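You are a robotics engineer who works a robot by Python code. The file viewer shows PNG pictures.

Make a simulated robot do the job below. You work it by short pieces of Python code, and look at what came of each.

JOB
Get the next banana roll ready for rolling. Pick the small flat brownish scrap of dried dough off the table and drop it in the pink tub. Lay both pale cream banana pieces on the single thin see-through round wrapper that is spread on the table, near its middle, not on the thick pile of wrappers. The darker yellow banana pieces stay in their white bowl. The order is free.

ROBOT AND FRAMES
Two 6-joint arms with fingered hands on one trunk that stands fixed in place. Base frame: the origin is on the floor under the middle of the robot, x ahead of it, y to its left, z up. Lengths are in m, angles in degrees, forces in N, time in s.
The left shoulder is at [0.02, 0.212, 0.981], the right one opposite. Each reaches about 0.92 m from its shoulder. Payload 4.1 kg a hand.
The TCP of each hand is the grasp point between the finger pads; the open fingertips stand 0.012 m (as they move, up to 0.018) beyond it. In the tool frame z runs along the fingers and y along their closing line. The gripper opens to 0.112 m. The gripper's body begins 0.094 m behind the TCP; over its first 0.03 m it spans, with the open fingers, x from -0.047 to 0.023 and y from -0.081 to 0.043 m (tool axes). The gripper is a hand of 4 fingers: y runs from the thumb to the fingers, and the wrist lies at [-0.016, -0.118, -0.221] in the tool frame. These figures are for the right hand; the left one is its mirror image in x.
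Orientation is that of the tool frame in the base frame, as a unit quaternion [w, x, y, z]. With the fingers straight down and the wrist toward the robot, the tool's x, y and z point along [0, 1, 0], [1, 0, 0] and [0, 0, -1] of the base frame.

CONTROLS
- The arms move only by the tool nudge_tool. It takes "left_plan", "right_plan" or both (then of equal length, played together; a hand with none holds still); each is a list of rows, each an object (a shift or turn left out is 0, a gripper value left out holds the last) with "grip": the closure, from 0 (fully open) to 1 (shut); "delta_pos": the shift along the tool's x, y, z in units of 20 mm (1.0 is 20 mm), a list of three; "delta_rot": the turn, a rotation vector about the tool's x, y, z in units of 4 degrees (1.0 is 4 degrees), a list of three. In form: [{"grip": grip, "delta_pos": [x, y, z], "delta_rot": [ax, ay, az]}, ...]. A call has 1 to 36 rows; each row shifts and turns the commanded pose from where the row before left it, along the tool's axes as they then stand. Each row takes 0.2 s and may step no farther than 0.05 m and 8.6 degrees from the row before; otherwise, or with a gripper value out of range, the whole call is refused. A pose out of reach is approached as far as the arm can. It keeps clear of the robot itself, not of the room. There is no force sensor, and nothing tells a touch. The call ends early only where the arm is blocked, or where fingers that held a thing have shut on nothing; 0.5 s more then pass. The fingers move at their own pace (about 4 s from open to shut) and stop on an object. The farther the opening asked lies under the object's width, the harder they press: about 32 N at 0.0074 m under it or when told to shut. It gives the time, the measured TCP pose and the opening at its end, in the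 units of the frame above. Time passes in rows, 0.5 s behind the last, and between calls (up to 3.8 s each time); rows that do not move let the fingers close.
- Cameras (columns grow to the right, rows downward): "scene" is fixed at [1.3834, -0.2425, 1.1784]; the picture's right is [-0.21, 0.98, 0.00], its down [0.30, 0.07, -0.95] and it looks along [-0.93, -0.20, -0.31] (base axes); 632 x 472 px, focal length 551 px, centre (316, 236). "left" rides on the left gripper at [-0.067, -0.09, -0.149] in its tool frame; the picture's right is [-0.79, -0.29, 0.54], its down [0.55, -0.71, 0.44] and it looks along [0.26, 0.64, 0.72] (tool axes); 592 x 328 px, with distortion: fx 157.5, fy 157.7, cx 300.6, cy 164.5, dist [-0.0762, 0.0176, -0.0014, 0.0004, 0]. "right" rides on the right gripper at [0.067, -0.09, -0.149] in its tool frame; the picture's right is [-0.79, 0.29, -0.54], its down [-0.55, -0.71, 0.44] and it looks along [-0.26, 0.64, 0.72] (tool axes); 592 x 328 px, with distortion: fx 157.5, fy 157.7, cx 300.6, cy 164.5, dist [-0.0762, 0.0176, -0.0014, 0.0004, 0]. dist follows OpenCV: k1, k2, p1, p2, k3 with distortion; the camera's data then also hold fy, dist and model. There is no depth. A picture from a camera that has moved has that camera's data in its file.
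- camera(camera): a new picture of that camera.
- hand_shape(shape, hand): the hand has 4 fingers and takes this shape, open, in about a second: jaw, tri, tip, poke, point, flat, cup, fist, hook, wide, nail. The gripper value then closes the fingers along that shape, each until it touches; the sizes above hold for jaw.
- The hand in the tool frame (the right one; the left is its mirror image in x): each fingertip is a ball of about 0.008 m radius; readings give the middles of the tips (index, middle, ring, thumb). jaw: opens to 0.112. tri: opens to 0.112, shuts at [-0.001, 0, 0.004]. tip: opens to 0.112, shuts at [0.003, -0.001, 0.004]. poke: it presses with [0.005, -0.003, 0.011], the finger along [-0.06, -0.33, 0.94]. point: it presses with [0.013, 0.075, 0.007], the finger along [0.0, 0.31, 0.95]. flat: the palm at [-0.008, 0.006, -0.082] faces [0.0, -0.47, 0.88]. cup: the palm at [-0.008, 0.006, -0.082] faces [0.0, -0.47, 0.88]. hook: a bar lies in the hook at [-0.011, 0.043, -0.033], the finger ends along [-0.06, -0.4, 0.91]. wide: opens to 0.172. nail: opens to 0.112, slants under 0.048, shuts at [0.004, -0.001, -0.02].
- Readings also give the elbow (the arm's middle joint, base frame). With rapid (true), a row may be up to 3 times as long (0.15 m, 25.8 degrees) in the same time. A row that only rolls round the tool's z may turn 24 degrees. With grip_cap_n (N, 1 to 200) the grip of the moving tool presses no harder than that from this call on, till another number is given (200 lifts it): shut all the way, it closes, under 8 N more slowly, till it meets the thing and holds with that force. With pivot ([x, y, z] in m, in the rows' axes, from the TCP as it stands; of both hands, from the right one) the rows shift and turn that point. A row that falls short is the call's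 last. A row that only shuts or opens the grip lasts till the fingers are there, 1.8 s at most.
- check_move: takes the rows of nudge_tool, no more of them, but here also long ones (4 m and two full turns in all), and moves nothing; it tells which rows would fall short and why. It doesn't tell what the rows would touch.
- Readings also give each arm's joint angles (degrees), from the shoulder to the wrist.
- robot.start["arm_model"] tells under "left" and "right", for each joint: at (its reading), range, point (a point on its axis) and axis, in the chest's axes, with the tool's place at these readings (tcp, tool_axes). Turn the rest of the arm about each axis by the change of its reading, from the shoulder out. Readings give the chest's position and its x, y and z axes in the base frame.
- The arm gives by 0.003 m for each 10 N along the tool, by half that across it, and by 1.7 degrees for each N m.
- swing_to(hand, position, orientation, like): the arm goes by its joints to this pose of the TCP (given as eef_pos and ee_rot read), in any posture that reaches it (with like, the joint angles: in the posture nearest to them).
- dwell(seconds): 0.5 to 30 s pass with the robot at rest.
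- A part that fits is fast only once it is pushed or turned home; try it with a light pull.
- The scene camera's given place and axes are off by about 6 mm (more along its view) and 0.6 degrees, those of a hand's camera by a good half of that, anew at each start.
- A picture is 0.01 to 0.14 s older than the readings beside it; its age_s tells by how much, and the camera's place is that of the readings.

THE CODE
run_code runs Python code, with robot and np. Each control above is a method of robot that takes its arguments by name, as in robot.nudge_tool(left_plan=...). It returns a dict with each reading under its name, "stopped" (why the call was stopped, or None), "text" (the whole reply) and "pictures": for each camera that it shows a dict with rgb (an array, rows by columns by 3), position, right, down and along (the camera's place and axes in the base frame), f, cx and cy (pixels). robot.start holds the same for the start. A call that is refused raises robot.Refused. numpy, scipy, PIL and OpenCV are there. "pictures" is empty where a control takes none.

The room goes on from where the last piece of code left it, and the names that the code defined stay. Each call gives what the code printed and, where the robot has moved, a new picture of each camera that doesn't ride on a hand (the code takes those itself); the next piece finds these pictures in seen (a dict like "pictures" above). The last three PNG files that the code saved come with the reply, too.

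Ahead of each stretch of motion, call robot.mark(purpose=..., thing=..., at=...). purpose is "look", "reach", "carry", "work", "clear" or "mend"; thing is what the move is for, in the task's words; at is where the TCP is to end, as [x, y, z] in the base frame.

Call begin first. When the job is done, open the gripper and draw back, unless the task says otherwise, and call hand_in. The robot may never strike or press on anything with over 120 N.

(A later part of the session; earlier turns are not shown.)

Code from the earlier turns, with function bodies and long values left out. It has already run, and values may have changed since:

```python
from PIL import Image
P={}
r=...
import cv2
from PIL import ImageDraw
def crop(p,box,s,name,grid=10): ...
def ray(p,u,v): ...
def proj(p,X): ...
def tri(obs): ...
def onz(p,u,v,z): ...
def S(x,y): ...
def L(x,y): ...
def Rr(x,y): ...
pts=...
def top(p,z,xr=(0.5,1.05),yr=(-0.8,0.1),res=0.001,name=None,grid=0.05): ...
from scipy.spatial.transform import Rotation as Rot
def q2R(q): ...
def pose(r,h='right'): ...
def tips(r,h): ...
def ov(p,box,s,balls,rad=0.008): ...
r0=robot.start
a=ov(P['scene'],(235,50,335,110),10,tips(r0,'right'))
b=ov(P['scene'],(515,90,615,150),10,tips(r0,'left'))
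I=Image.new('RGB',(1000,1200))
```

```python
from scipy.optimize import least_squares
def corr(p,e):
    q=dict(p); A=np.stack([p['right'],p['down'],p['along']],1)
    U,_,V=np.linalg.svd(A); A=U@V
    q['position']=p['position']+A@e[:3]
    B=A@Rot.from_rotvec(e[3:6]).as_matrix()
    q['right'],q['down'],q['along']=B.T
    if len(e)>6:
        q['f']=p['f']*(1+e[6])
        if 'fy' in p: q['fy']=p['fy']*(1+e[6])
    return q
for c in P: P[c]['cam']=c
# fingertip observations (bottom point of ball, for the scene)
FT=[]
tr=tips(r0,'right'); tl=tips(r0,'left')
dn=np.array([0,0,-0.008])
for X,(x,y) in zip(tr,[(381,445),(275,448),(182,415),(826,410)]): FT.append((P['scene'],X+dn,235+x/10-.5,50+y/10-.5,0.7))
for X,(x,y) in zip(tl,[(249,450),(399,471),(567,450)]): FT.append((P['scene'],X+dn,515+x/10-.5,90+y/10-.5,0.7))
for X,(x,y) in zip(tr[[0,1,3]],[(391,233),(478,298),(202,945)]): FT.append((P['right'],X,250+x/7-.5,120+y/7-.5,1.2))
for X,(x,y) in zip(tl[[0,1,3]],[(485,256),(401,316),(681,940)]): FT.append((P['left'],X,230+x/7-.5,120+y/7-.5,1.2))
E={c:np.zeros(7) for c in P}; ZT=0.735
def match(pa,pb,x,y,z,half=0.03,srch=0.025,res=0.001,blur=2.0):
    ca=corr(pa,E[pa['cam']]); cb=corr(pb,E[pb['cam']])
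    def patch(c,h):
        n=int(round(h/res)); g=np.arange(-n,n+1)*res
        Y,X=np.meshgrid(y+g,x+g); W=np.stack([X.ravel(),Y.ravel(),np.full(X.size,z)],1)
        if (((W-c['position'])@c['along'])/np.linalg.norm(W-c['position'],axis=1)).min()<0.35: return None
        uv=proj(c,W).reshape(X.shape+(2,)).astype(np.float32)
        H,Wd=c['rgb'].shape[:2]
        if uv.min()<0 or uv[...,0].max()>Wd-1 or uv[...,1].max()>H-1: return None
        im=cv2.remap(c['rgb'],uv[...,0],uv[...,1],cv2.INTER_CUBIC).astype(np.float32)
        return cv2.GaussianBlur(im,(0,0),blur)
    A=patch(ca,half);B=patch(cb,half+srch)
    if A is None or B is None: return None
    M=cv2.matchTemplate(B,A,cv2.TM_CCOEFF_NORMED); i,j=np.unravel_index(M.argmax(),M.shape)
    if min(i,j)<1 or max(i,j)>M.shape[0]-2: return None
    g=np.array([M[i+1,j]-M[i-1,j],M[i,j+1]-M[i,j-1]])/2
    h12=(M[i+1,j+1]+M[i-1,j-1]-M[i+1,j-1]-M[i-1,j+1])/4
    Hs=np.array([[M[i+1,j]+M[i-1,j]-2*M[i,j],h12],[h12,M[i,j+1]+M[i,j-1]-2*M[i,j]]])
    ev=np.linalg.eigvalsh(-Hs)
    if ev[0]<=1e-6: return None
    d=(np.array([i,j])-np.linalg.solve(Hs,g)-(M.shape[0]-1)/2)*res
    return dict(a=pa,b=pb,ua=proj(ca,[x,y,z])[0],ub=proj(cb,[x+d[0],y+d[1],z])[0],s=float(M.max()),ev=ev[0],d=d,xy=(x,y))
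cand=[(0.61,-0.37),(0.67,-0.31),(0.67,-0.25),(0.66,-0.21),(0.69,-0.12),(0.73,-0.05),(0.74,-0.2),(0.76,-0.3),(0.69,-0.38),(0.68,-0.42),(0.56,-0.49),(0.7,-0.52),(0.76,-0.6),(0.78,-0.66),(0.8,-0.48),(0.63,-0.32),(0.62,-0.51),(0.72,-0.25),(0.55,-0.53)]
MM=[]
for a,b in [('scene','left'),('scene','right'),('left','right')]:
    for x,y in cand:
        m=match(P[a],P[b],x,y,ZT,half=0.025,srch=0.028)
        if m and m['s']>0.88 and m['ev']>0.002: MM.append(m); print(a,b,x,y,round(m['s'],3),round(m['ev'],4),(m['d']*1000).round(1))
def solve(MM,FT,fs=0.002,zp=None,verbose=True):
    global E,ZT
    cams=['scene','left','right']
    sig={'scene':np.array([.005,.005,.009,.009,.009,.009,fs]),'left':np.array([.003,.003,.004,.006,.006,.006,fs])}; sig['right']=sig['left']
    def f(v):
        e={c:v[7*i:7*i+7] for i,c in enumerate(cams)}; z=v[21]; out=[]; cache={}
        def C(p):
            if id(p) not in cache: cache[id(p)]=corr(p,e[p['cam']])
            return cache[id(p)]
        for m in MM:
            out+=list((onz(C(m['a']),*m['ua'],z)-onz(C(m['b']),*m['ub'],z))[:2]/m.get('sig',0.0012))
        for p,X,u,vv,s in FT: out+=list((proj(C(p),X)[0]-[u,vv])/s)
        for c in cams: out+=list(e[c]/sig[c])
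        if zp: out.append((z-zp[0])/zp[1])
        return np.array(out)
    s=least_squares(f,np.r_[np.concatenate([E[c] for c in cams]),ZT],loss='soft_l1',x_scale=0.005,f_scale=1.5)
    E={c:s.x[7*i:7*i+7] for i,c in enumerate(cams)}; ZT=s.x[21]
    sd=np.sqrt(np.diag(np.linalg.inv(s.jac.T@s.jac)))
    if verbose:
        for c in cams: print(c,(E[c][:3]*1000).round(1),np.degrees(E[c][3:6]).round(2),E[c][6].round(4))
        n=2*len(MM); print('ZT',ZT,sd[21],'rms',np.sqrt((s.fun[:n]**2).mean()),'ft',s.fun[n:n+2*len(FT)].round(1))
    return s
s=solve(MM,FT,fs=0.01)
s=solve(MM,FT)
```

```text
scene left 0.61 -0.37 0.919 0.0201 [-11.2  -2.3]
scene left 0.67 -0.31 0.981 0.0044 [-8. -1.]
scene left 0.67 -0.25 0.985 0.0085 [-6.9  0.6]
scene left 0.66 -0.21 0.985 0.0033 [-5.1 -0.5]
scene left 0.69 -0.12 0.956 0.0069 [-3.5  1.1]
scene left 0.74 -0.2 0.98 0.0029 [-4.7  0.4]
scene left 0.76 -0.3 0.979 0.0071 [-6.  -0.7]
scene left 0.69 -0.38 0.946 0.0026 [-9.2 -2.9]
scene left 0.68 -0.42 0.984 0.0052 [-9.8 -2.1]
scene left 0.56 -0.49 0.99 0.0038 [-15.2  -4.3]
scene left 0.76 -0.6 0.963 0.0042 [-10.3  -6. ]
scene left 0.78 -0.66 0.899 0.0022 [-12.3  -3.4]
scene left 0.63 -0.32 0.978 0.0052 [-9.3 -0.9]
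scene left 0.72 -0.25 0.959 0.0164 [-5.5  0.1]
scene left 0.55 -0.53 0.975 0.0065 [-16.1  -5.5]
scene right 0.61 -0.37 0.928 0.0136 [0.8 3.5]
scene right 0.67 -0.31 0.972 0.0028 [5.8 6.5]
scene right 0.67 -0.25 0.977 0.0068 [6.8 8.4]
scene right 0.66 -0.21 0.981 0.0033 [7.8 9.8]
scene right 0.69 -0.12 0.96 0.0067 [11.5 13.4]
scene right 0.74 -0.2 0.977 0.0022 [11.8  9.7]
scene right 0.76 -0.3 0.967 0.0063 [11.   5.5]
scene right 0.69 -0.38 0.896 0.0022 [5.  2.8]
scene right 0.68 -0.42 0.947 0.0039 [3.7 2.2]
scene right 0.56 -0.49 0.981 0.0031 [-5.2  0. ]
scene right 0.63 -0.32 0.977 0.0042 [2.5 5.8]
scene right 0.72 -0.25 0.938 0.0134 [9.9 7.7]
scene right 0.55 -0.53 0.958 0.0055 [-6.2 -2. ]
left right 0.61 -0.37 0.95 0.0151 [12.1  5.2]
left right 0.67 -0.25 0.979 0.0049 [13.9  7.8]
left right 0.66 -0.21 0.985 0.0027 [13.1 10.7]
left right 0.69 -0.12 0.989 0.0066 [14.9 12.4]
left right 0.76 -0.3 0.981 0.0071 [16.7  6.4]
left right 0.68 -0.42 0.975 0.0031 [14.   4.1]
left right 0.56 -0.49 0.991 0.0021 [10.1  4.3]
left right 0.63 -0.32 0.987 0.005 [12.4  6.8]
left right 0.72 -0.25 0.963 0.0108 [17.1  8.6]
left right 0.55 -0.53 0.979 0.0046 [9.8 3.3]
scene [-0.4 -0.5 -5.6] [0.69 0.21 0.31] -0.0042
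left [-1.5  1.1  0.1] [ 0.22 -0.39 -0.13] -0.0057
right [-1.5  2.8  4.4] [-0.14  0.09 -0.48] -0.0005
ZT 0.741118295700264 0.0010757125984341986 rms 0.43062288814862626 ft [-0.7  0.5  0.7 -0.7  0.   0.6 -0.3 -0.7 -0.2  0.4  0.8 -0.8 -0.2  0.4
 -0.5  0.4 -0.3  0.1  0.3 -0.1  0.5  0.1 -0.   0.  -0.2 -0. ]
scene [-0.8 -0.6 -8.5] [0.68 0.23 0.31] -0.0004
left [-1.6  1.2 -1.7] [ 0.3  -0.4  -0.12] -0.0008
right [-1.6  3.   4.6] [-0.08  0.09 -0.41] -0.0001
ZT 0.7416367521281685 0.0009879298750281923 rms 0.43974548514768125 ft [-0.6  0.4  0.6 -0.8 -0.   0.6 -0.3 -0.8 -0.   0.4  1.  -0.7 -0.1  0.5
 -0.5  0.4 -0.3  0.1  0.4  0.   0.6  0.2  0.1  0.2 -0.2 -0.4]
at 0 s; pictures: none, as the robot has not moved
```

```python
def C(p): return corr(p,E[p['cam']])
for k,o in pts.items():
    print(k,*tri([(C(p),u,v) for p,u,v in o]))
for c in P: top(C(P[c]),ZT,xr=(0.53,0.9),yr=(-0.55,-0.05),name='t_'+c+'.png',res=0.0004,grid=0.02)
```

```text
scrap [ 0.64843662 -0.17322408  0.74243485] [0.0001, 0.0004, 0.0004]
banA [ 0.60794503 -0.43219663  0.75079505] [0.0001, 0.001, 0.001]
banB [ 0.74133433 -0.46260714  0.74911786] [0.0015, 0.0019, 0.0007]
junction [ 0.62258641 -0.38203587  0.74160192] [0.0005, 0.001, 0.0011]
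lineend [ 0.6294942  -0.36437823  0.7414029 ] [0.0001, 0.0008, 0.0008]
redcenter [ 0.60466807 -0.38610776  0.74089921] [0.0009, 0.0015, 0.0018]
greycenter [ 0.75845166 -0.38852987  0.73913624] [0.0021, 0.0033, 0.0044]
spoon [ 0.8263153  -0.34604693  0.81825469] [0.0009, 0.0008, 0.0014]
at 0 s; pictures: t_scene.png, t_left.png, t_right.png
```

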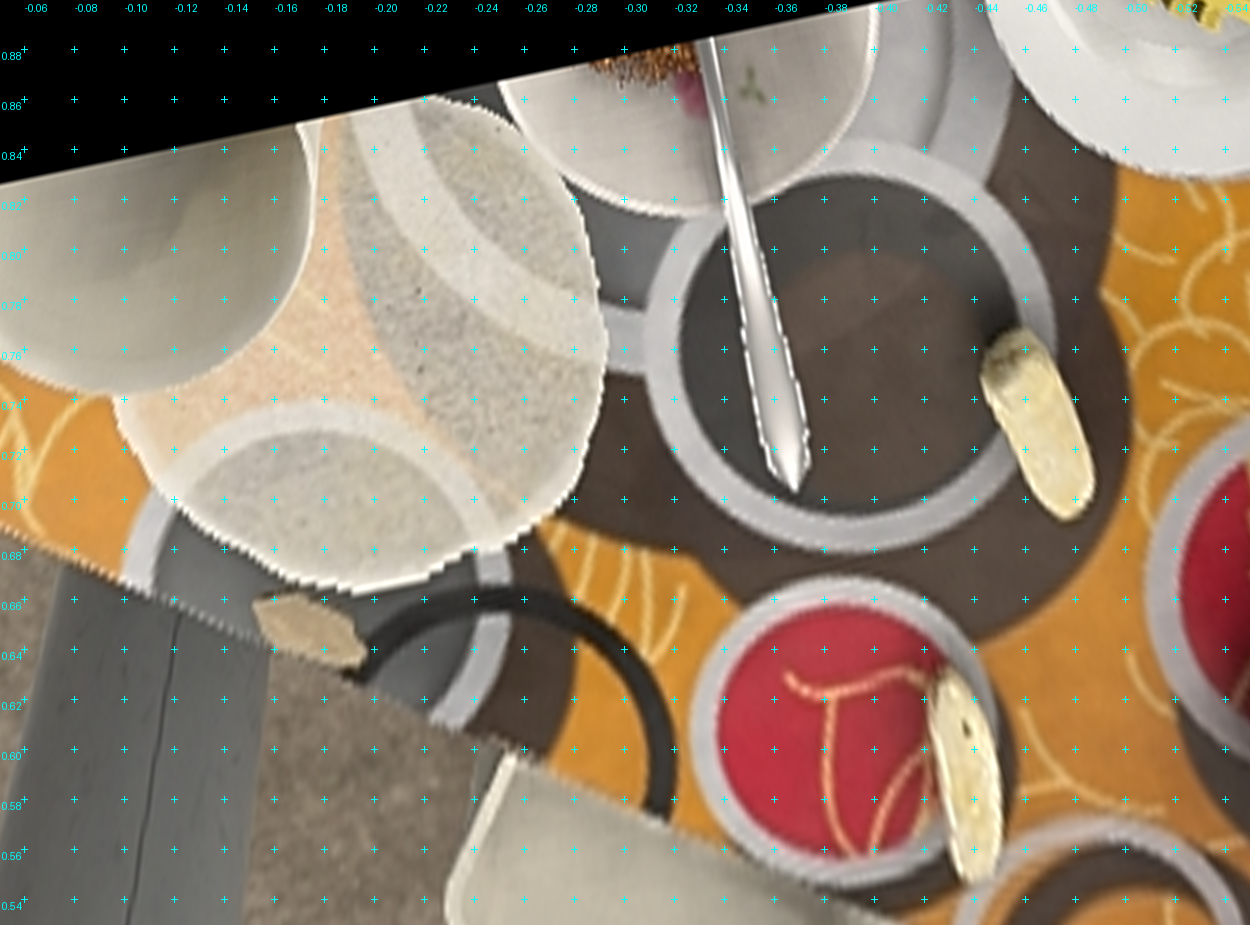

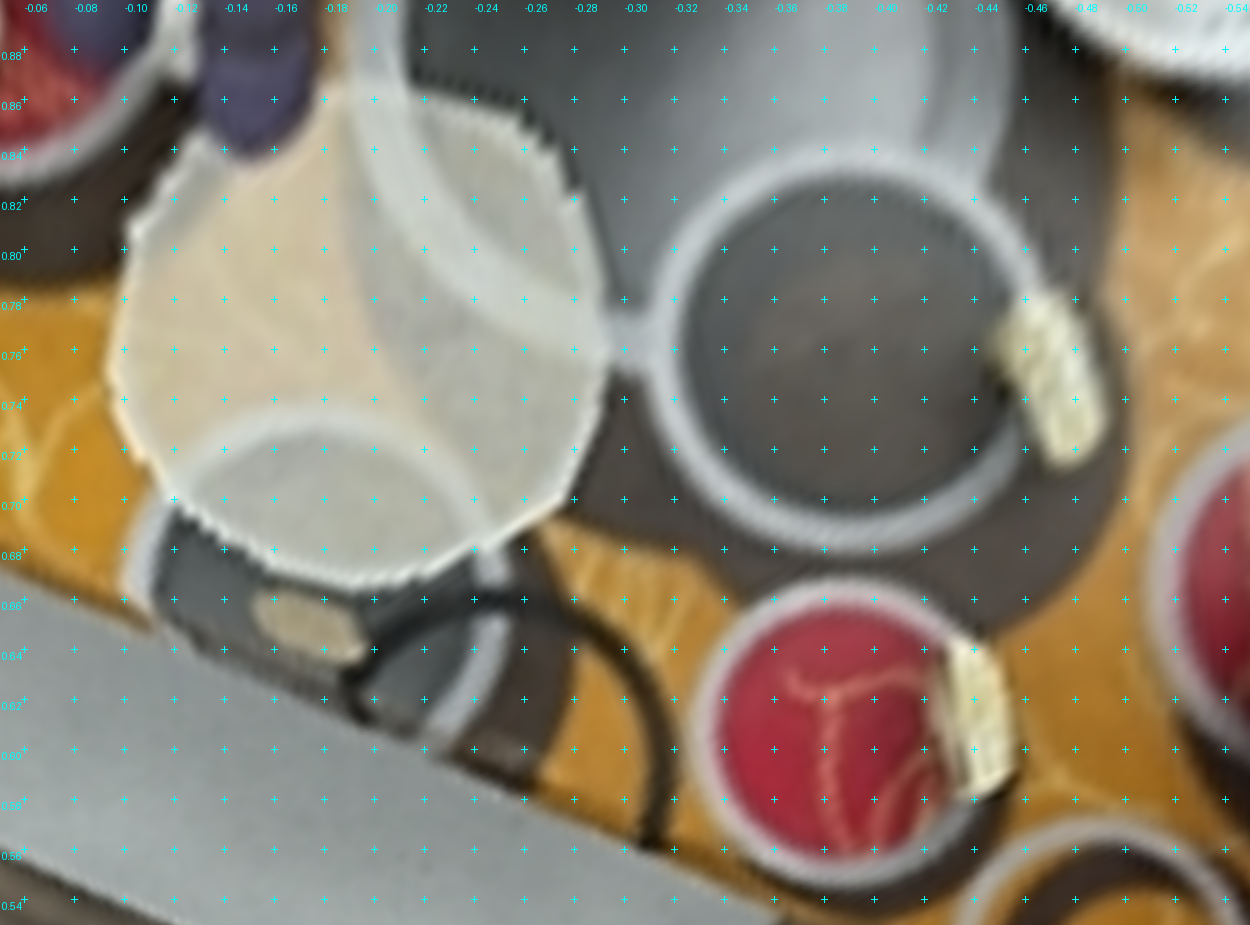

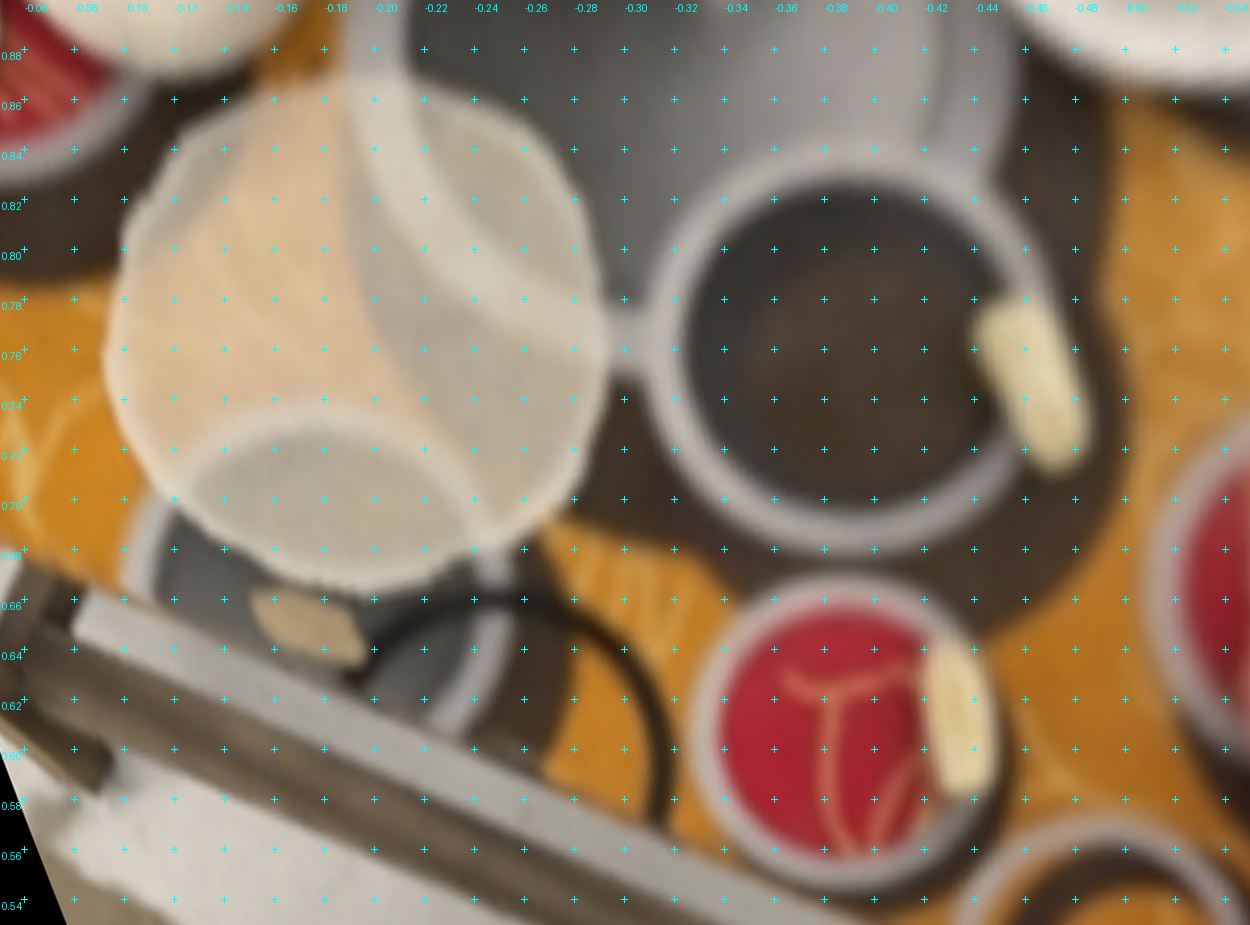

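```python
ims=[]
for z in [0.85,0.86,0.87]:
    row=[]
    for c in P:
        top(C(P[c]),z,xr=(0.46,0.80),yr=(-0.8,-0.46),res=0.0008,name='x.png'); row.append(np.array(Image.open('x.png')))
    ims.append(np.hstack(row))
Image.fromarray(np.vstack(ims)).save('a.png')
crop(P['scene'],(235,320,335,410),12,'b.png')
import os; os.remove('x.png')
```

```text
at 0 s; pictures: a.png, b.png
```

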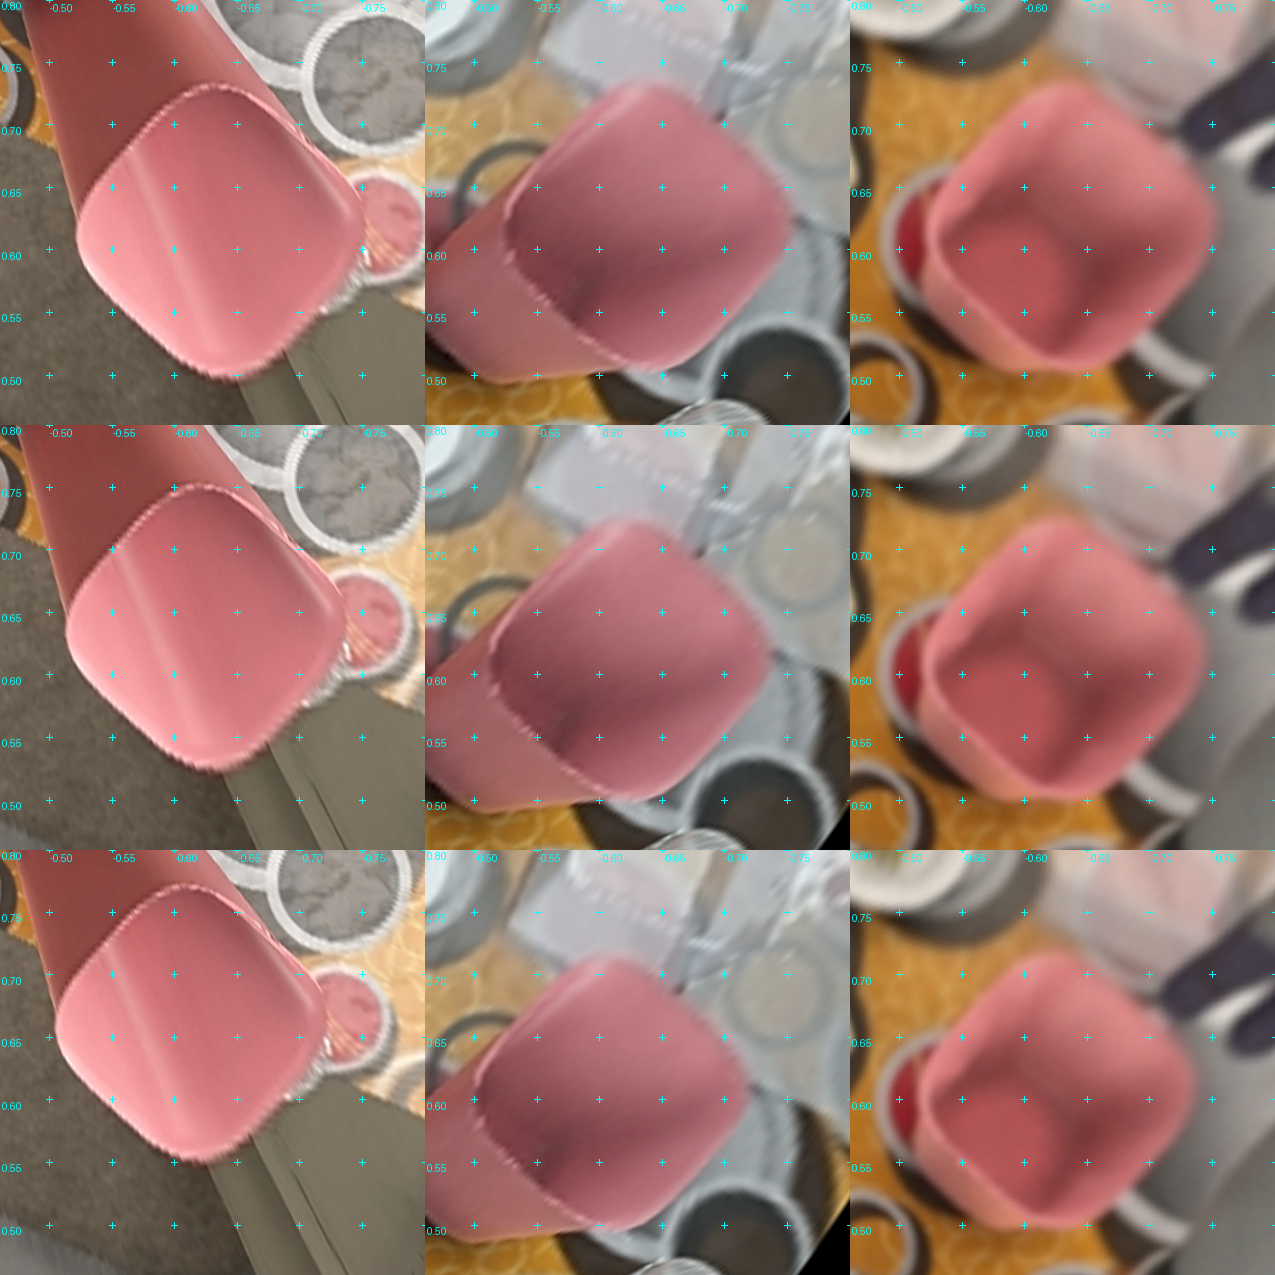

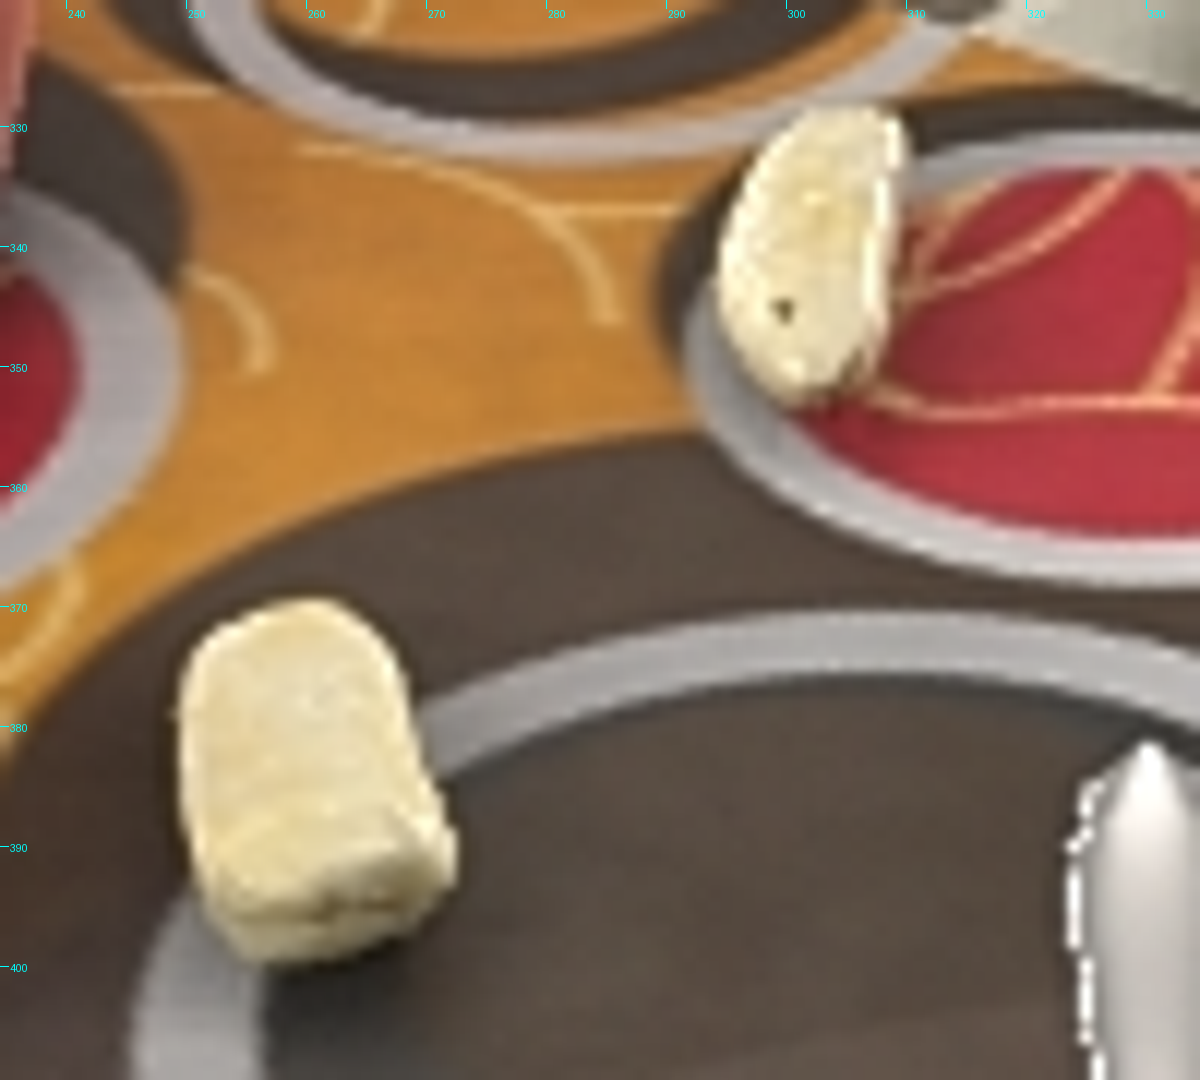

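```python
from scipy.spatial.transform import Slerp
def Rd(yaw,pitch=0):
    a=np.radians(yaw); y=np.array([np.cos(a),np.sin(a),0]); z=np.array([0,0,-1.]); x=np.cross(y,z)
    return np.stack([x,y,z],1)@Rot.from_rotvec([np.radians(pitch),0,0]).as_matrix()
def rows_from(p0,R0,poses,grips=None):
    rows=[]
    for i,(p,R) in enumerate(poses):
        row={'delta_pos':[float(v) for v in R0.T@(np.array(p)-p0)/0.02],'delta_rot':[float(v) for v in np.degrees(Rot.from_matrix(R0.T@R).as_rotvec())/4]}
        if grips is not None and grips[i] is not None: row['grip']=float(grips[i])
        rows.append(row); p0=np.array(p);R0=R
    return rows
AM=robot.start['arm_model']; CH=np.array([0,0,0.9805])
def fk(h,q):
    m=AM[h]; R=np.eye(3); t=np.zeros(3); pts=[]
    for i in range(7):
        a=np.array(m['axis'][i]); p=np.array(m['point'][i]); pts.append(R@p+t+CH)
        Ri=Rot.from_rotvec(a*np.radians(q[i]-m['at'][i])).as_matrix()
        t=t+R@(p-Ri@p); R=R@Ri
    return R@np.array(m['tcp'])+t+CH,R@np.array(m['tool_axes']).T,np.array(pts)
def ik(h,p,R,q0):
    def f(q):
        a,B,_=fk(h,q); return np.r_[a-p,0.3*Rot.from_matrix(B.T@R).as_rotvec(),q[2]*1e-3]
    s=least_squares(f,q0); return s.x,np.linalg.norm(s.fun)
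keys=[('A',[0.607,-0.432,0.756],Rd(-82)),('up',[0.65,-0.35,0.82],Rd(-60)),('W',[0.745,-0.183,0.757],Rd(-23)),('B',[0.741,-0.462,0.756],Rd(-68)),('W2',[0.787,-0.20,0.757],Rd(-23)),('S',[0.648,-0.173,0.745],Rd(-23)),('T',[0.62,-0.637,0.86],Rd(-35))]
q=np.array(AM['right']['at'])
for k,p,R in keys:
    q,e=ik('right',np.array(p),R,q); pts_=fk('right',q)[2]
    print(k,q.round(0),round(e,4),pts_[3:].round(3).tolist())
print(tl)
p0,R0=pose(r0)
print(robot.check_move(right_plan=rows_from(p0,R0,[(p,R) for k,p,R in keys]))['text'])
```

```text
A [  9.  52.  -0.  91. -79.  56. 132.] 0.0 [[0.332, -0.327, 1.151], [0.414, -0.322, 1.099], [0.574, -0.317, 0.977], [0.58, -0.359, 0.921]]
up [  1.  48.   0.  92. -80.  50. 117.] 0.0 [[0.32, -0.293, 1.188], [0.406, -0.279, 1.145], [0.577, -0.256, 1.041], [0.598, -0.292, 0.985]]
W [ -6.  65.   0.  74. -83.  34.  93.] 0.0 [[0.371, -0.22, 1.109], [0.457, -0.197, 1.071], [0.63, -0.152, 0.978], [0.669, -0.169, 0.922]]
B [  9.  80.   0.  24. -59.  61.  80.] 0.0062 [[0.388, -0.277, 0.986], [0.483, -0.296, 0.993], [0.674, -0.357, 0.976], [0.69, -0.396, 0.921]]
W2 [ -8.  96.   0.  -3. -41.  58.  38.] 0.0 [[0.383, -0.14, 0.925], [0.474, -0.139, 0.958], [0.672, -0.169, 0.978], [0.711, -0.186, 0.922]]
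S [-12. 122.  -0. -59. -37.  85.  22.] 0.0 [[0.309, -0.074, 0.787], [0.372, -0.086, 0.86], [0.533, -0.142, 0.966], [0.572, -0.159, 0.91]]
T [ 27.  80.  -0. -22. -19.  74.  -0.] 0.0 [[0.353, -0.378, 0.947], [0.405, -0.429, 1.012], [0.514, -0.583, 1.081], [0.548, -0.607, 1.025]]
[[ 0.51006744 -0.08767525  1.0867    ]
 [ 0.52221647 -0.06789013  1.0867    ]
 [ 0.53406081 -0.04885144  1.0904    ]
 [ 0.4051934  -0.01567327  1.0877    ]]
right hand would fall short: row 4 (row 4: the arm is stretched; short by 0.019 m and 3.0 degrees; another posture of the arm reaches the last pose)
right fingertips at the last pose, as now bent (base frame): [[0.679, -0.663, 0.856], [0.666, -0.683, 0.856], [0.653, -0.701, 0.86], [0.568, -0.6, 0.858]]
at 0 s; pictures: scene
```

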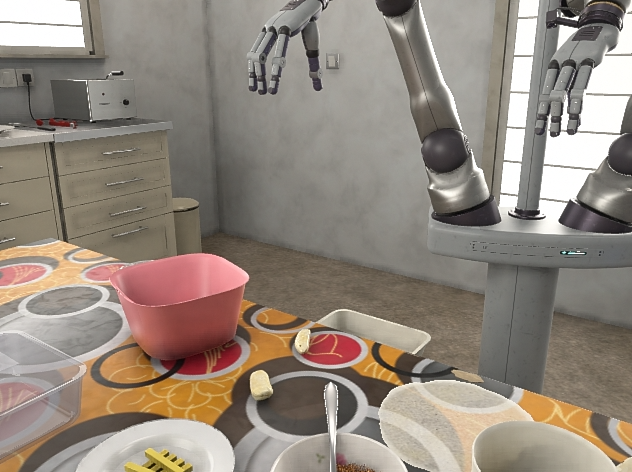

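```python
def ik(h,p,R,q0=None):
    rg=np.array(AM[h]['range'],float); rg[2]=[-1e-3,1e-3]; rg[3,0]=24
    if q0 is None: q0=[0,55,0,80,-75,45,100] if h=='right' else AM[h]['at']
    def f(q):
        a,B,_=fk(h,q); return np.r_[a-p,0.3*Rot.from_matrix(B.T@R).as_rotvec()]
    s=least_squares(f,np.clip(q0,rg[:,0]+1e-4,rg[:,1]-1e-4),bounds=(rg[:,0],rg[:,1])); return s.x,np.linalg.norm(s.fun)
def Rl(yaw,lean=0,pitch=0): return Rd(yaw,pitch)@Rot.from_rotvec([0,np.radians(lean),0]).as_matrix()
def segd(a,b,X):
    t=np.clip((X-a)@(b-a)/((b-a)@(b-a)),0,1); return np.linalg.norm(X-a-np.outer(t,b-a),axis=1).min()
keys=[('A',[0.607,-0.432,0.756],Rl(-82)),('Wup',[0.745,-0.183,0.80],Rl(-23)),('W',[0.745,-0.183,0.757],Rl(-23)),('W45',[0.75,-0.177,0.80],Rl(-45)),('Bup',[0.741,-0.462,0.80],Rl(-68,10)),('B8',[0.741,-0.462,0.756],Rl(-68,8)),('B',[0.741,-0.462,0.756],Rl(-68,10)),('B12',[0.741,-0.462,0.756],Rl(-68,12)),('W2',[0.787,-0.20,0.757],Rl(-23,10)),('Sup',[0.648,-0.173,0.79],Rl(-23)),('S',[0.648,-0.173,0.735],Rl(-23)),('T',[0.62,-0.637,0.86],Rl(-35))]
for k,p,R in keys:
    q,e=ik('right',np.array(p),R); pts_=fk('right',q)[2]
    print(k,q.round(0),round(e,4),pts_[4:6].round(3).tolist(),'clear',round(segd(pts_[4],pts_[5],tl),3))
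print(robot.check_move(right_plan=rows_from(p0,R0,[(p,R) for k,p,R in keys]))['text'])
```

```text
A [  9.  52.   0.  91. -79.  56. 132.] 0.0 [[0.414, -0.322, 1.099], [0.574, -0.317, 0.977]] clear 0.237
Wup [ -8.  62.   0.  73. -76.  36.  86.] 0.0 [[0.45, -0.192, 1.103], [0.63, -0.152, 1.021]] clear 0.091
W [ -6.  65.   0.  74. -83.  34.  93.] 0.0 [[0.457, -0.197, 1.071], [0.63, -0.152, 0.978]] clear 0.105
W45 [-12.  70.   0.  56. -67.  55.  94.] 0.0004 [[0.466, -0.143, 1.079], [0.654, -0.105, 1.021]] clear 0.051
Bup [ 10.  63.   0.  55. -68.  46. 100.] 0.0002 [[0.458, -0.331, 1.071], [0.646, -0.373, 1.015]] clear 0.249
B8 [ 12.  68.   0.  52. -70.  46. 101.] 0.0009 [[0.466, -0.329, 1.036], [0.652, -0.37, 0.973]] clear 0.25
B [ 12.  66.   0.  56. -72.  43. 105.] 0.0002 [[0.461, -0.335, 1.04], [0.646, -0.373, 0.971]] clear 0.256
B12 [ 13.  65.   0.  60. -76.  41. 110.] 0.0 [[0.456, -0.341, 1.044], [0.639, -0.376, 0.969]] clear 0.263
W2 [ -2.  69.   0.  62. -70.  25.  81.] 0.0006 [[0.472, -0.218, 1.051], [0.656, -0.204, 0.972]] clear 0.137
Sup [  -7.   50.    0.  104. -105.   35.  120.] 0.0 [[0.397, -0.221, 1.136], [0.533, -0.142, 1.011]] clear 0.087
S [  -3.   55.    0.  103. -115.   36.  129.] 0.0 [[0.413, -0.228, 1.093], [0.533, -0.142, 0.956]] clear 0.119
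T [ 28.  46.   0.  61. -37.  30.  27.] 0.0 [[0.365, -0.464, 1.146], [0.514, -0.583, 1.081]] clear 0.407
every row is in reach
right fingertips at the last pose, as now bent (base frame): [[0.679, -0.663, 0.856], [0.666, -0.683, 0.856], [0.653, -0.701, 0.86], [0.568, -0.6, 0.858]]
at 0 s; pictures: scene
```

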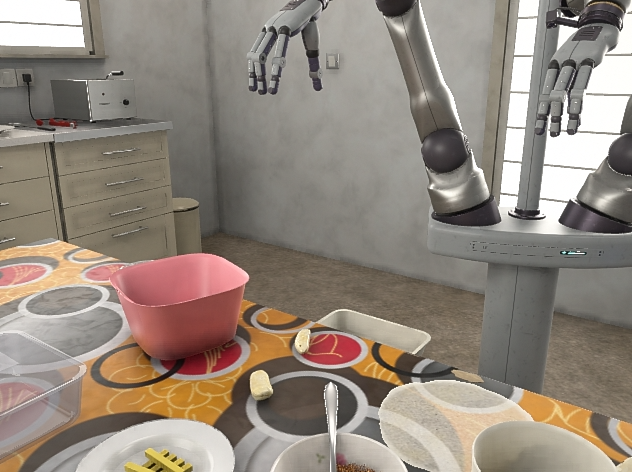

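```python
from math import comb
CMD=list(pose(r0)); GR=0.0; LAST=r0; LOG=[]
def path(ctrl,R1,vmax=0.04,wmax=6.5,n=None,rot_span=(0,1),start=None):
    p0,R0=start or CMD
    c=np.array([p0]+[np.array(x,float) for x in ctrl]); k=len(c)-1
    t=np.linspace(0,1,400); B=sum(comb(k,i)*np.outer(t**i*(1-t)**(k-i),c[i]) for i in range(k+1))
    s=np.r_[0,np.cumsum(np.linalg.norm(np.diff(B,axis=0),axis=1))]
    ang=np.degrees(Rot.from_matrix(R0.T@R1).magnitude())
    if n is None: n=int(max(2,np.ceil(1.5*s[-1]/vmax),np.ceil(1.5*ang/wmax/(rot_span[1]-rot_span[0]))))
    sm=lambda u:u*u*(3-2*u)
    sl=Slerp([0,1],Rot.from_matrix([R0,R1])); out=[]
    for i in range(1,n+1):
        u=i/n; p=np.array([np.interp(sm(u)*s[-1],s,B[:,j]) for j in range(3)])
        out.append((p,sl(sm(np.clip((u-rot_span[0])/(rot_span[1]-rot_span[0]),0,1))).as_matrix()))
    return out
def rep(r):
    global LAST
    LAST=r; p,R=pose(r)
    print('t',r['time_s'],'stopped',r['stopped'],'pos',p,'err mm',((p-CMD[0])*1000).round(1),'rot err',np.degrees(Rot.from_matrix(CMD[1].T@R).as_rotvec()).round(2),'w',r['right_grip_width'])
    print(' tips',r['right_fingertips'],'q',r['right_joint angles'])
def go(poses,grip=None,grips=None,check=True,**kw):
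    global CMD,GR
    n=len(poses)
    if grips is None and grip is not None: grips=[GR+(grip-GR)*min(1,(i+1)/max(1,n-2)) for i in range(n)]
    rows=rows_from(*CMD,poses,grips)
    if check:
        t=robot.check_move(right_plan=rows)['text']
        if not t.startswith('every row'): print(t); return None
    r=robot.nudge_tool(right_plan=rows,**kw)
    CMD=[np.array(poses[-1][0]),poses[-1][1]]
    if grips is not None: GR=[g for g in grips if g is not None][-1]
    rep(r); return r
def snap(cams=('scene','left','right')):
    o={}
    for c in cams:
        p=robot.camera(camera=c)['pictures'][c]; p['cam']=c; o[c]=p
    o['r']=LAST; LOG.append(o); return o
def big(p,name,s=2):
    im=Image.fromarray(p['rgb']); im.resize((im.width*s,im.height*s),Image.LANCZOS).save(name)
robot.mark(purpose='reach',thing='near pale cream banana piece',at=[0.608,-0.432,0.756])
r=robot.hand_shape(shape='tri',hand='right'); rep(r)
r=go(path([[0.59,-0.42,1.0],[0.608,-0.431,0.815]],Rl(-82),rot_span=(0,0.9)),grip=0.55)
print(r['text'])
o=snap(); big(o['right'],'a.png'); big(o['left'],'b.png')
```

```text
t 0.9 stopped None pos [ 0.4271 -0.4869  1.145 ] err mm [0. 0. 0.] rot err [0. 0. 0.] w 0.1119
 tips [[0.0123, 0.0635, 0.0036], [-0.0105, 0.0639, 0.0034], [-0.027, -0.019, -0.037], [-0.0009, -0.0638, 0.0015]] q [6.7, -2.2, 0.0, 93.3, -37.3, 53.3, 29.7]
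t 4.3 stopped None pos [ 0.6104 -0.4324  0.8142] err mm [ 2.4 -1.4 -0.8] rot err [-0.22 -0.13 -0.14] w 0.0501
 tips [[0.0084, 0.0333, 0.0041], [-0.0109, 0.0326, 0.0047], [-0.027, -0.0215, -0.0448], [0.0004, -0.0335, 0.0029]] q [6.2, 47.6, 0.0, 88.9, -73.1, 59.2, 124.8]
time_s: 4.3
left_eef_pos: [0.461, -0.0469, 1.0902]
left_ee_rot: [0.0, 0.863, 0.505, 0.0]
left_grip_width: 0.1118
left_shape: jaw
left_fingertips: [[-0.0116, 0.0628, 0.0035], [0.0116, 0.0637, 0.0035], [0.034, 0.0647, -0.0002], [-0.0002, -0.0639, 0.0025]]
left_joint angles: [-46.3, 21.6, 0.0, 99.9, -35.2, 40.8, 34.8]
left_elbow: [0.1349, 0.2109, 1.3358]
right_eef_pos: [0.6104, -0.4324, 0.8142]
right_ee_rot: [0.002, 0.998, 0.071, -0.001]
right_grip_width: 0.0501
right_shape: tri
right_fingertips: [[0.0084, 0.0333, 0.0041], [-0.0109, 0.0326, 0.0047], [-0.027, -0.0215, -0.0448], [0.0004, -0.0335, 0.0029]]
right_joint angles: [6.2, 47.6, 0.0, 88.9, -73.1, 59.2, 124.8]
right_elbow: [0.3179, -0.3168, 1.1809]
right joints allow a turn about the tool's z of: [40.0, -80.0]
chest position: [-0.0004, -0.0002, 0.9789]
chest axes: [[1.0, 0.0, 0.0], [0.0, 1.0, 0.0], [0.0, 0.0, 1.0]]
at 4 s; pictures: scene, a.png, b.png
```

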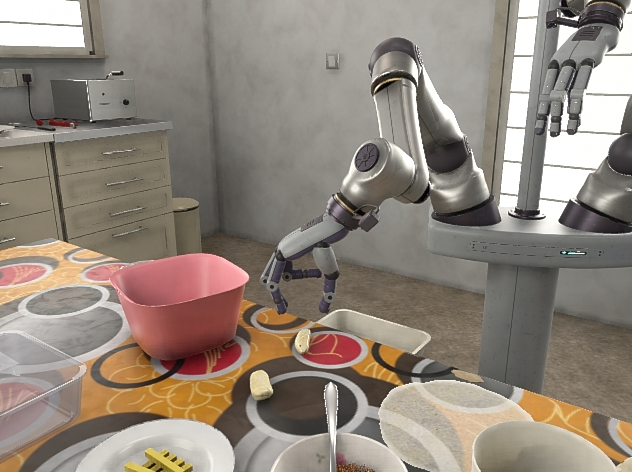

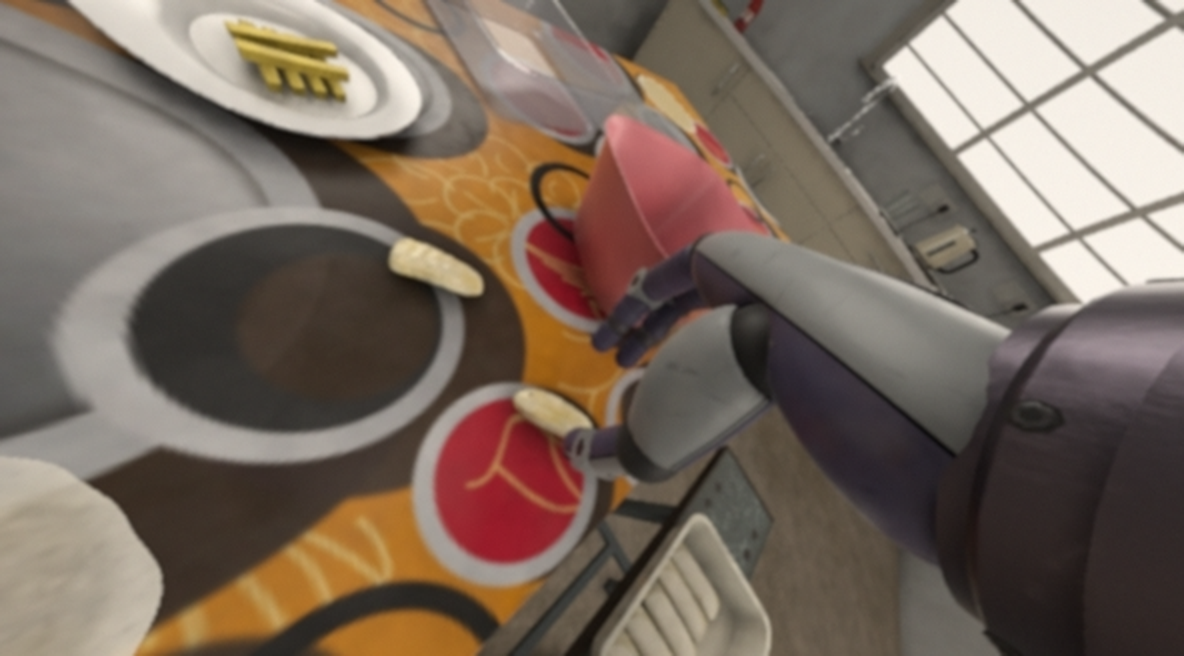

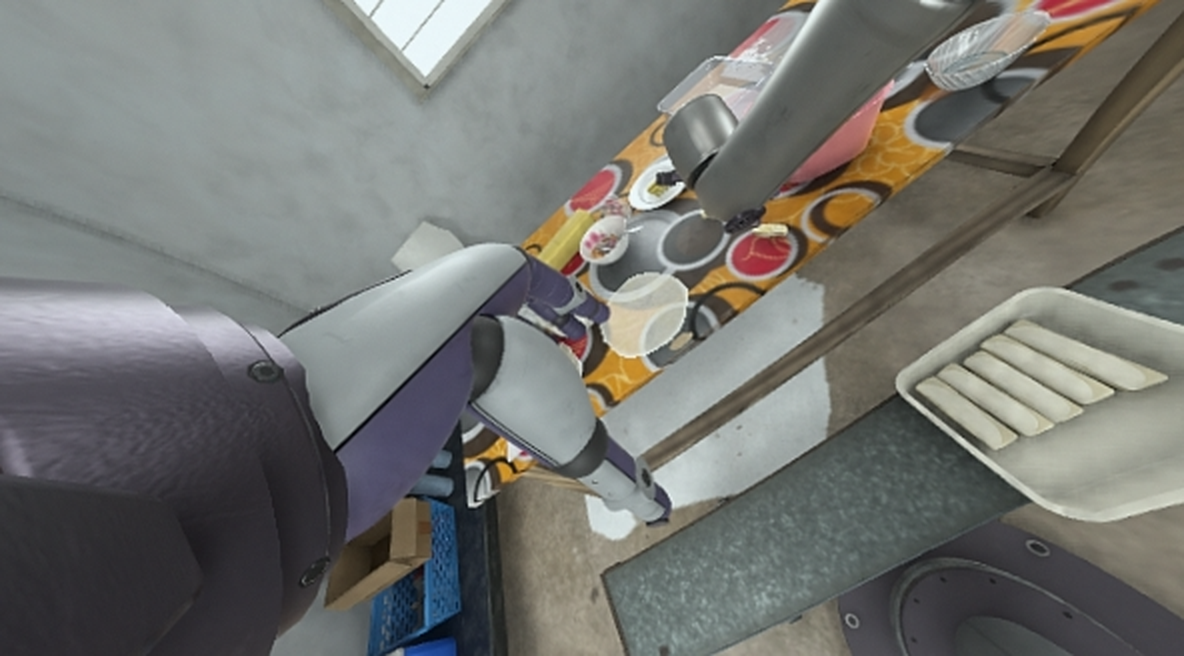

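```python
o1=o
for x,y in cand+[(0.83,-0.36),(0.7,-0.33),(0.58,-0.35)]:
    for a in ['scene','right']:
        m=match(P[a],o1['right'],x,y,ZT,half=0.022,srch=0.008)
        if m and m['s']>0.9 and m['ev']>0.002: MM.append(m); print(a,x,y,round(m['s'],3),round(m['ev'],4),(m['d']*1000).round(1))
s=solve(MM,FT)
ov(C(o1['scene']),(255,270,355,360),10,tips(o1['r'],'right')).save('a.png')
rowsI=[]
for z in [ZT+0.008,ZT+0.014]:
    row=[]
    for p in [P['scene'],P['right'],o1['right']]:
        top(C(p),z,xr=(0.56,0.79),yr=(-0.51,-0.39),res=0.0003,name='x.png',grid=0.02); row.append(np.array(Image.open('x.png')))
    rowsI.append(np.hstack(row))
os.remove('x.png')
Image.fromarray(np.vstack(rowsI)).save('b.png')
crop(o1['right'],(180,105,330,245),8,'c.png')
```

```text
scene 0.61 -0.37 0.956 0.0327 [-0.4 -1.9]
right 0.61 -0.37 0.953 0.0165 [-0.5 -1.7]
scene 0.68 -0.42 0.993 0.0053 [-0.9 -3. ]
right 0.68 -0.42 0.974 0.0036 [-1.  -1.5]
scene 0.56 -0.49 0.906 0.0029 [0.8 0.5]
scene 0.76 -0.6 0.985 0.0056 [-1.3  0.8]
scene 0.8 -0.48 0.983 0.0026 [-0.2 -0.9]
scene 0.58 -0.35 0.979 0.0033 [ 0.2 -2.3]
right 0.58 -0.35 0.983 0.0025 [ 0.5 -1.8]
scene [-2.3 -0.5 -9. ] [0.69 0.29 0.34] -0.0003
left [-1.7  1.2 -1.9] [ 0.33 -0.36 -0.06] -0.0009
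right [-2.2  2.7  2.5] [-0.18  0.3  -0.41] -0.0
ZT 0.7411736454639861 0.0008832337876299583 rms 0.4567615573989181 ft [-0.4  0.5  0.9 -0.7  0.2  0.6 -0.2 -0.8  0.   0.3  1.  -0.8 -0.   0.3
 -0.6  0.4 -0.5  0.1  0.8 -1.   0.6  0.3  0.1  0.2 -0.1 -0.5]
at 4 s; pictures: a.png, b.png, c.png
```

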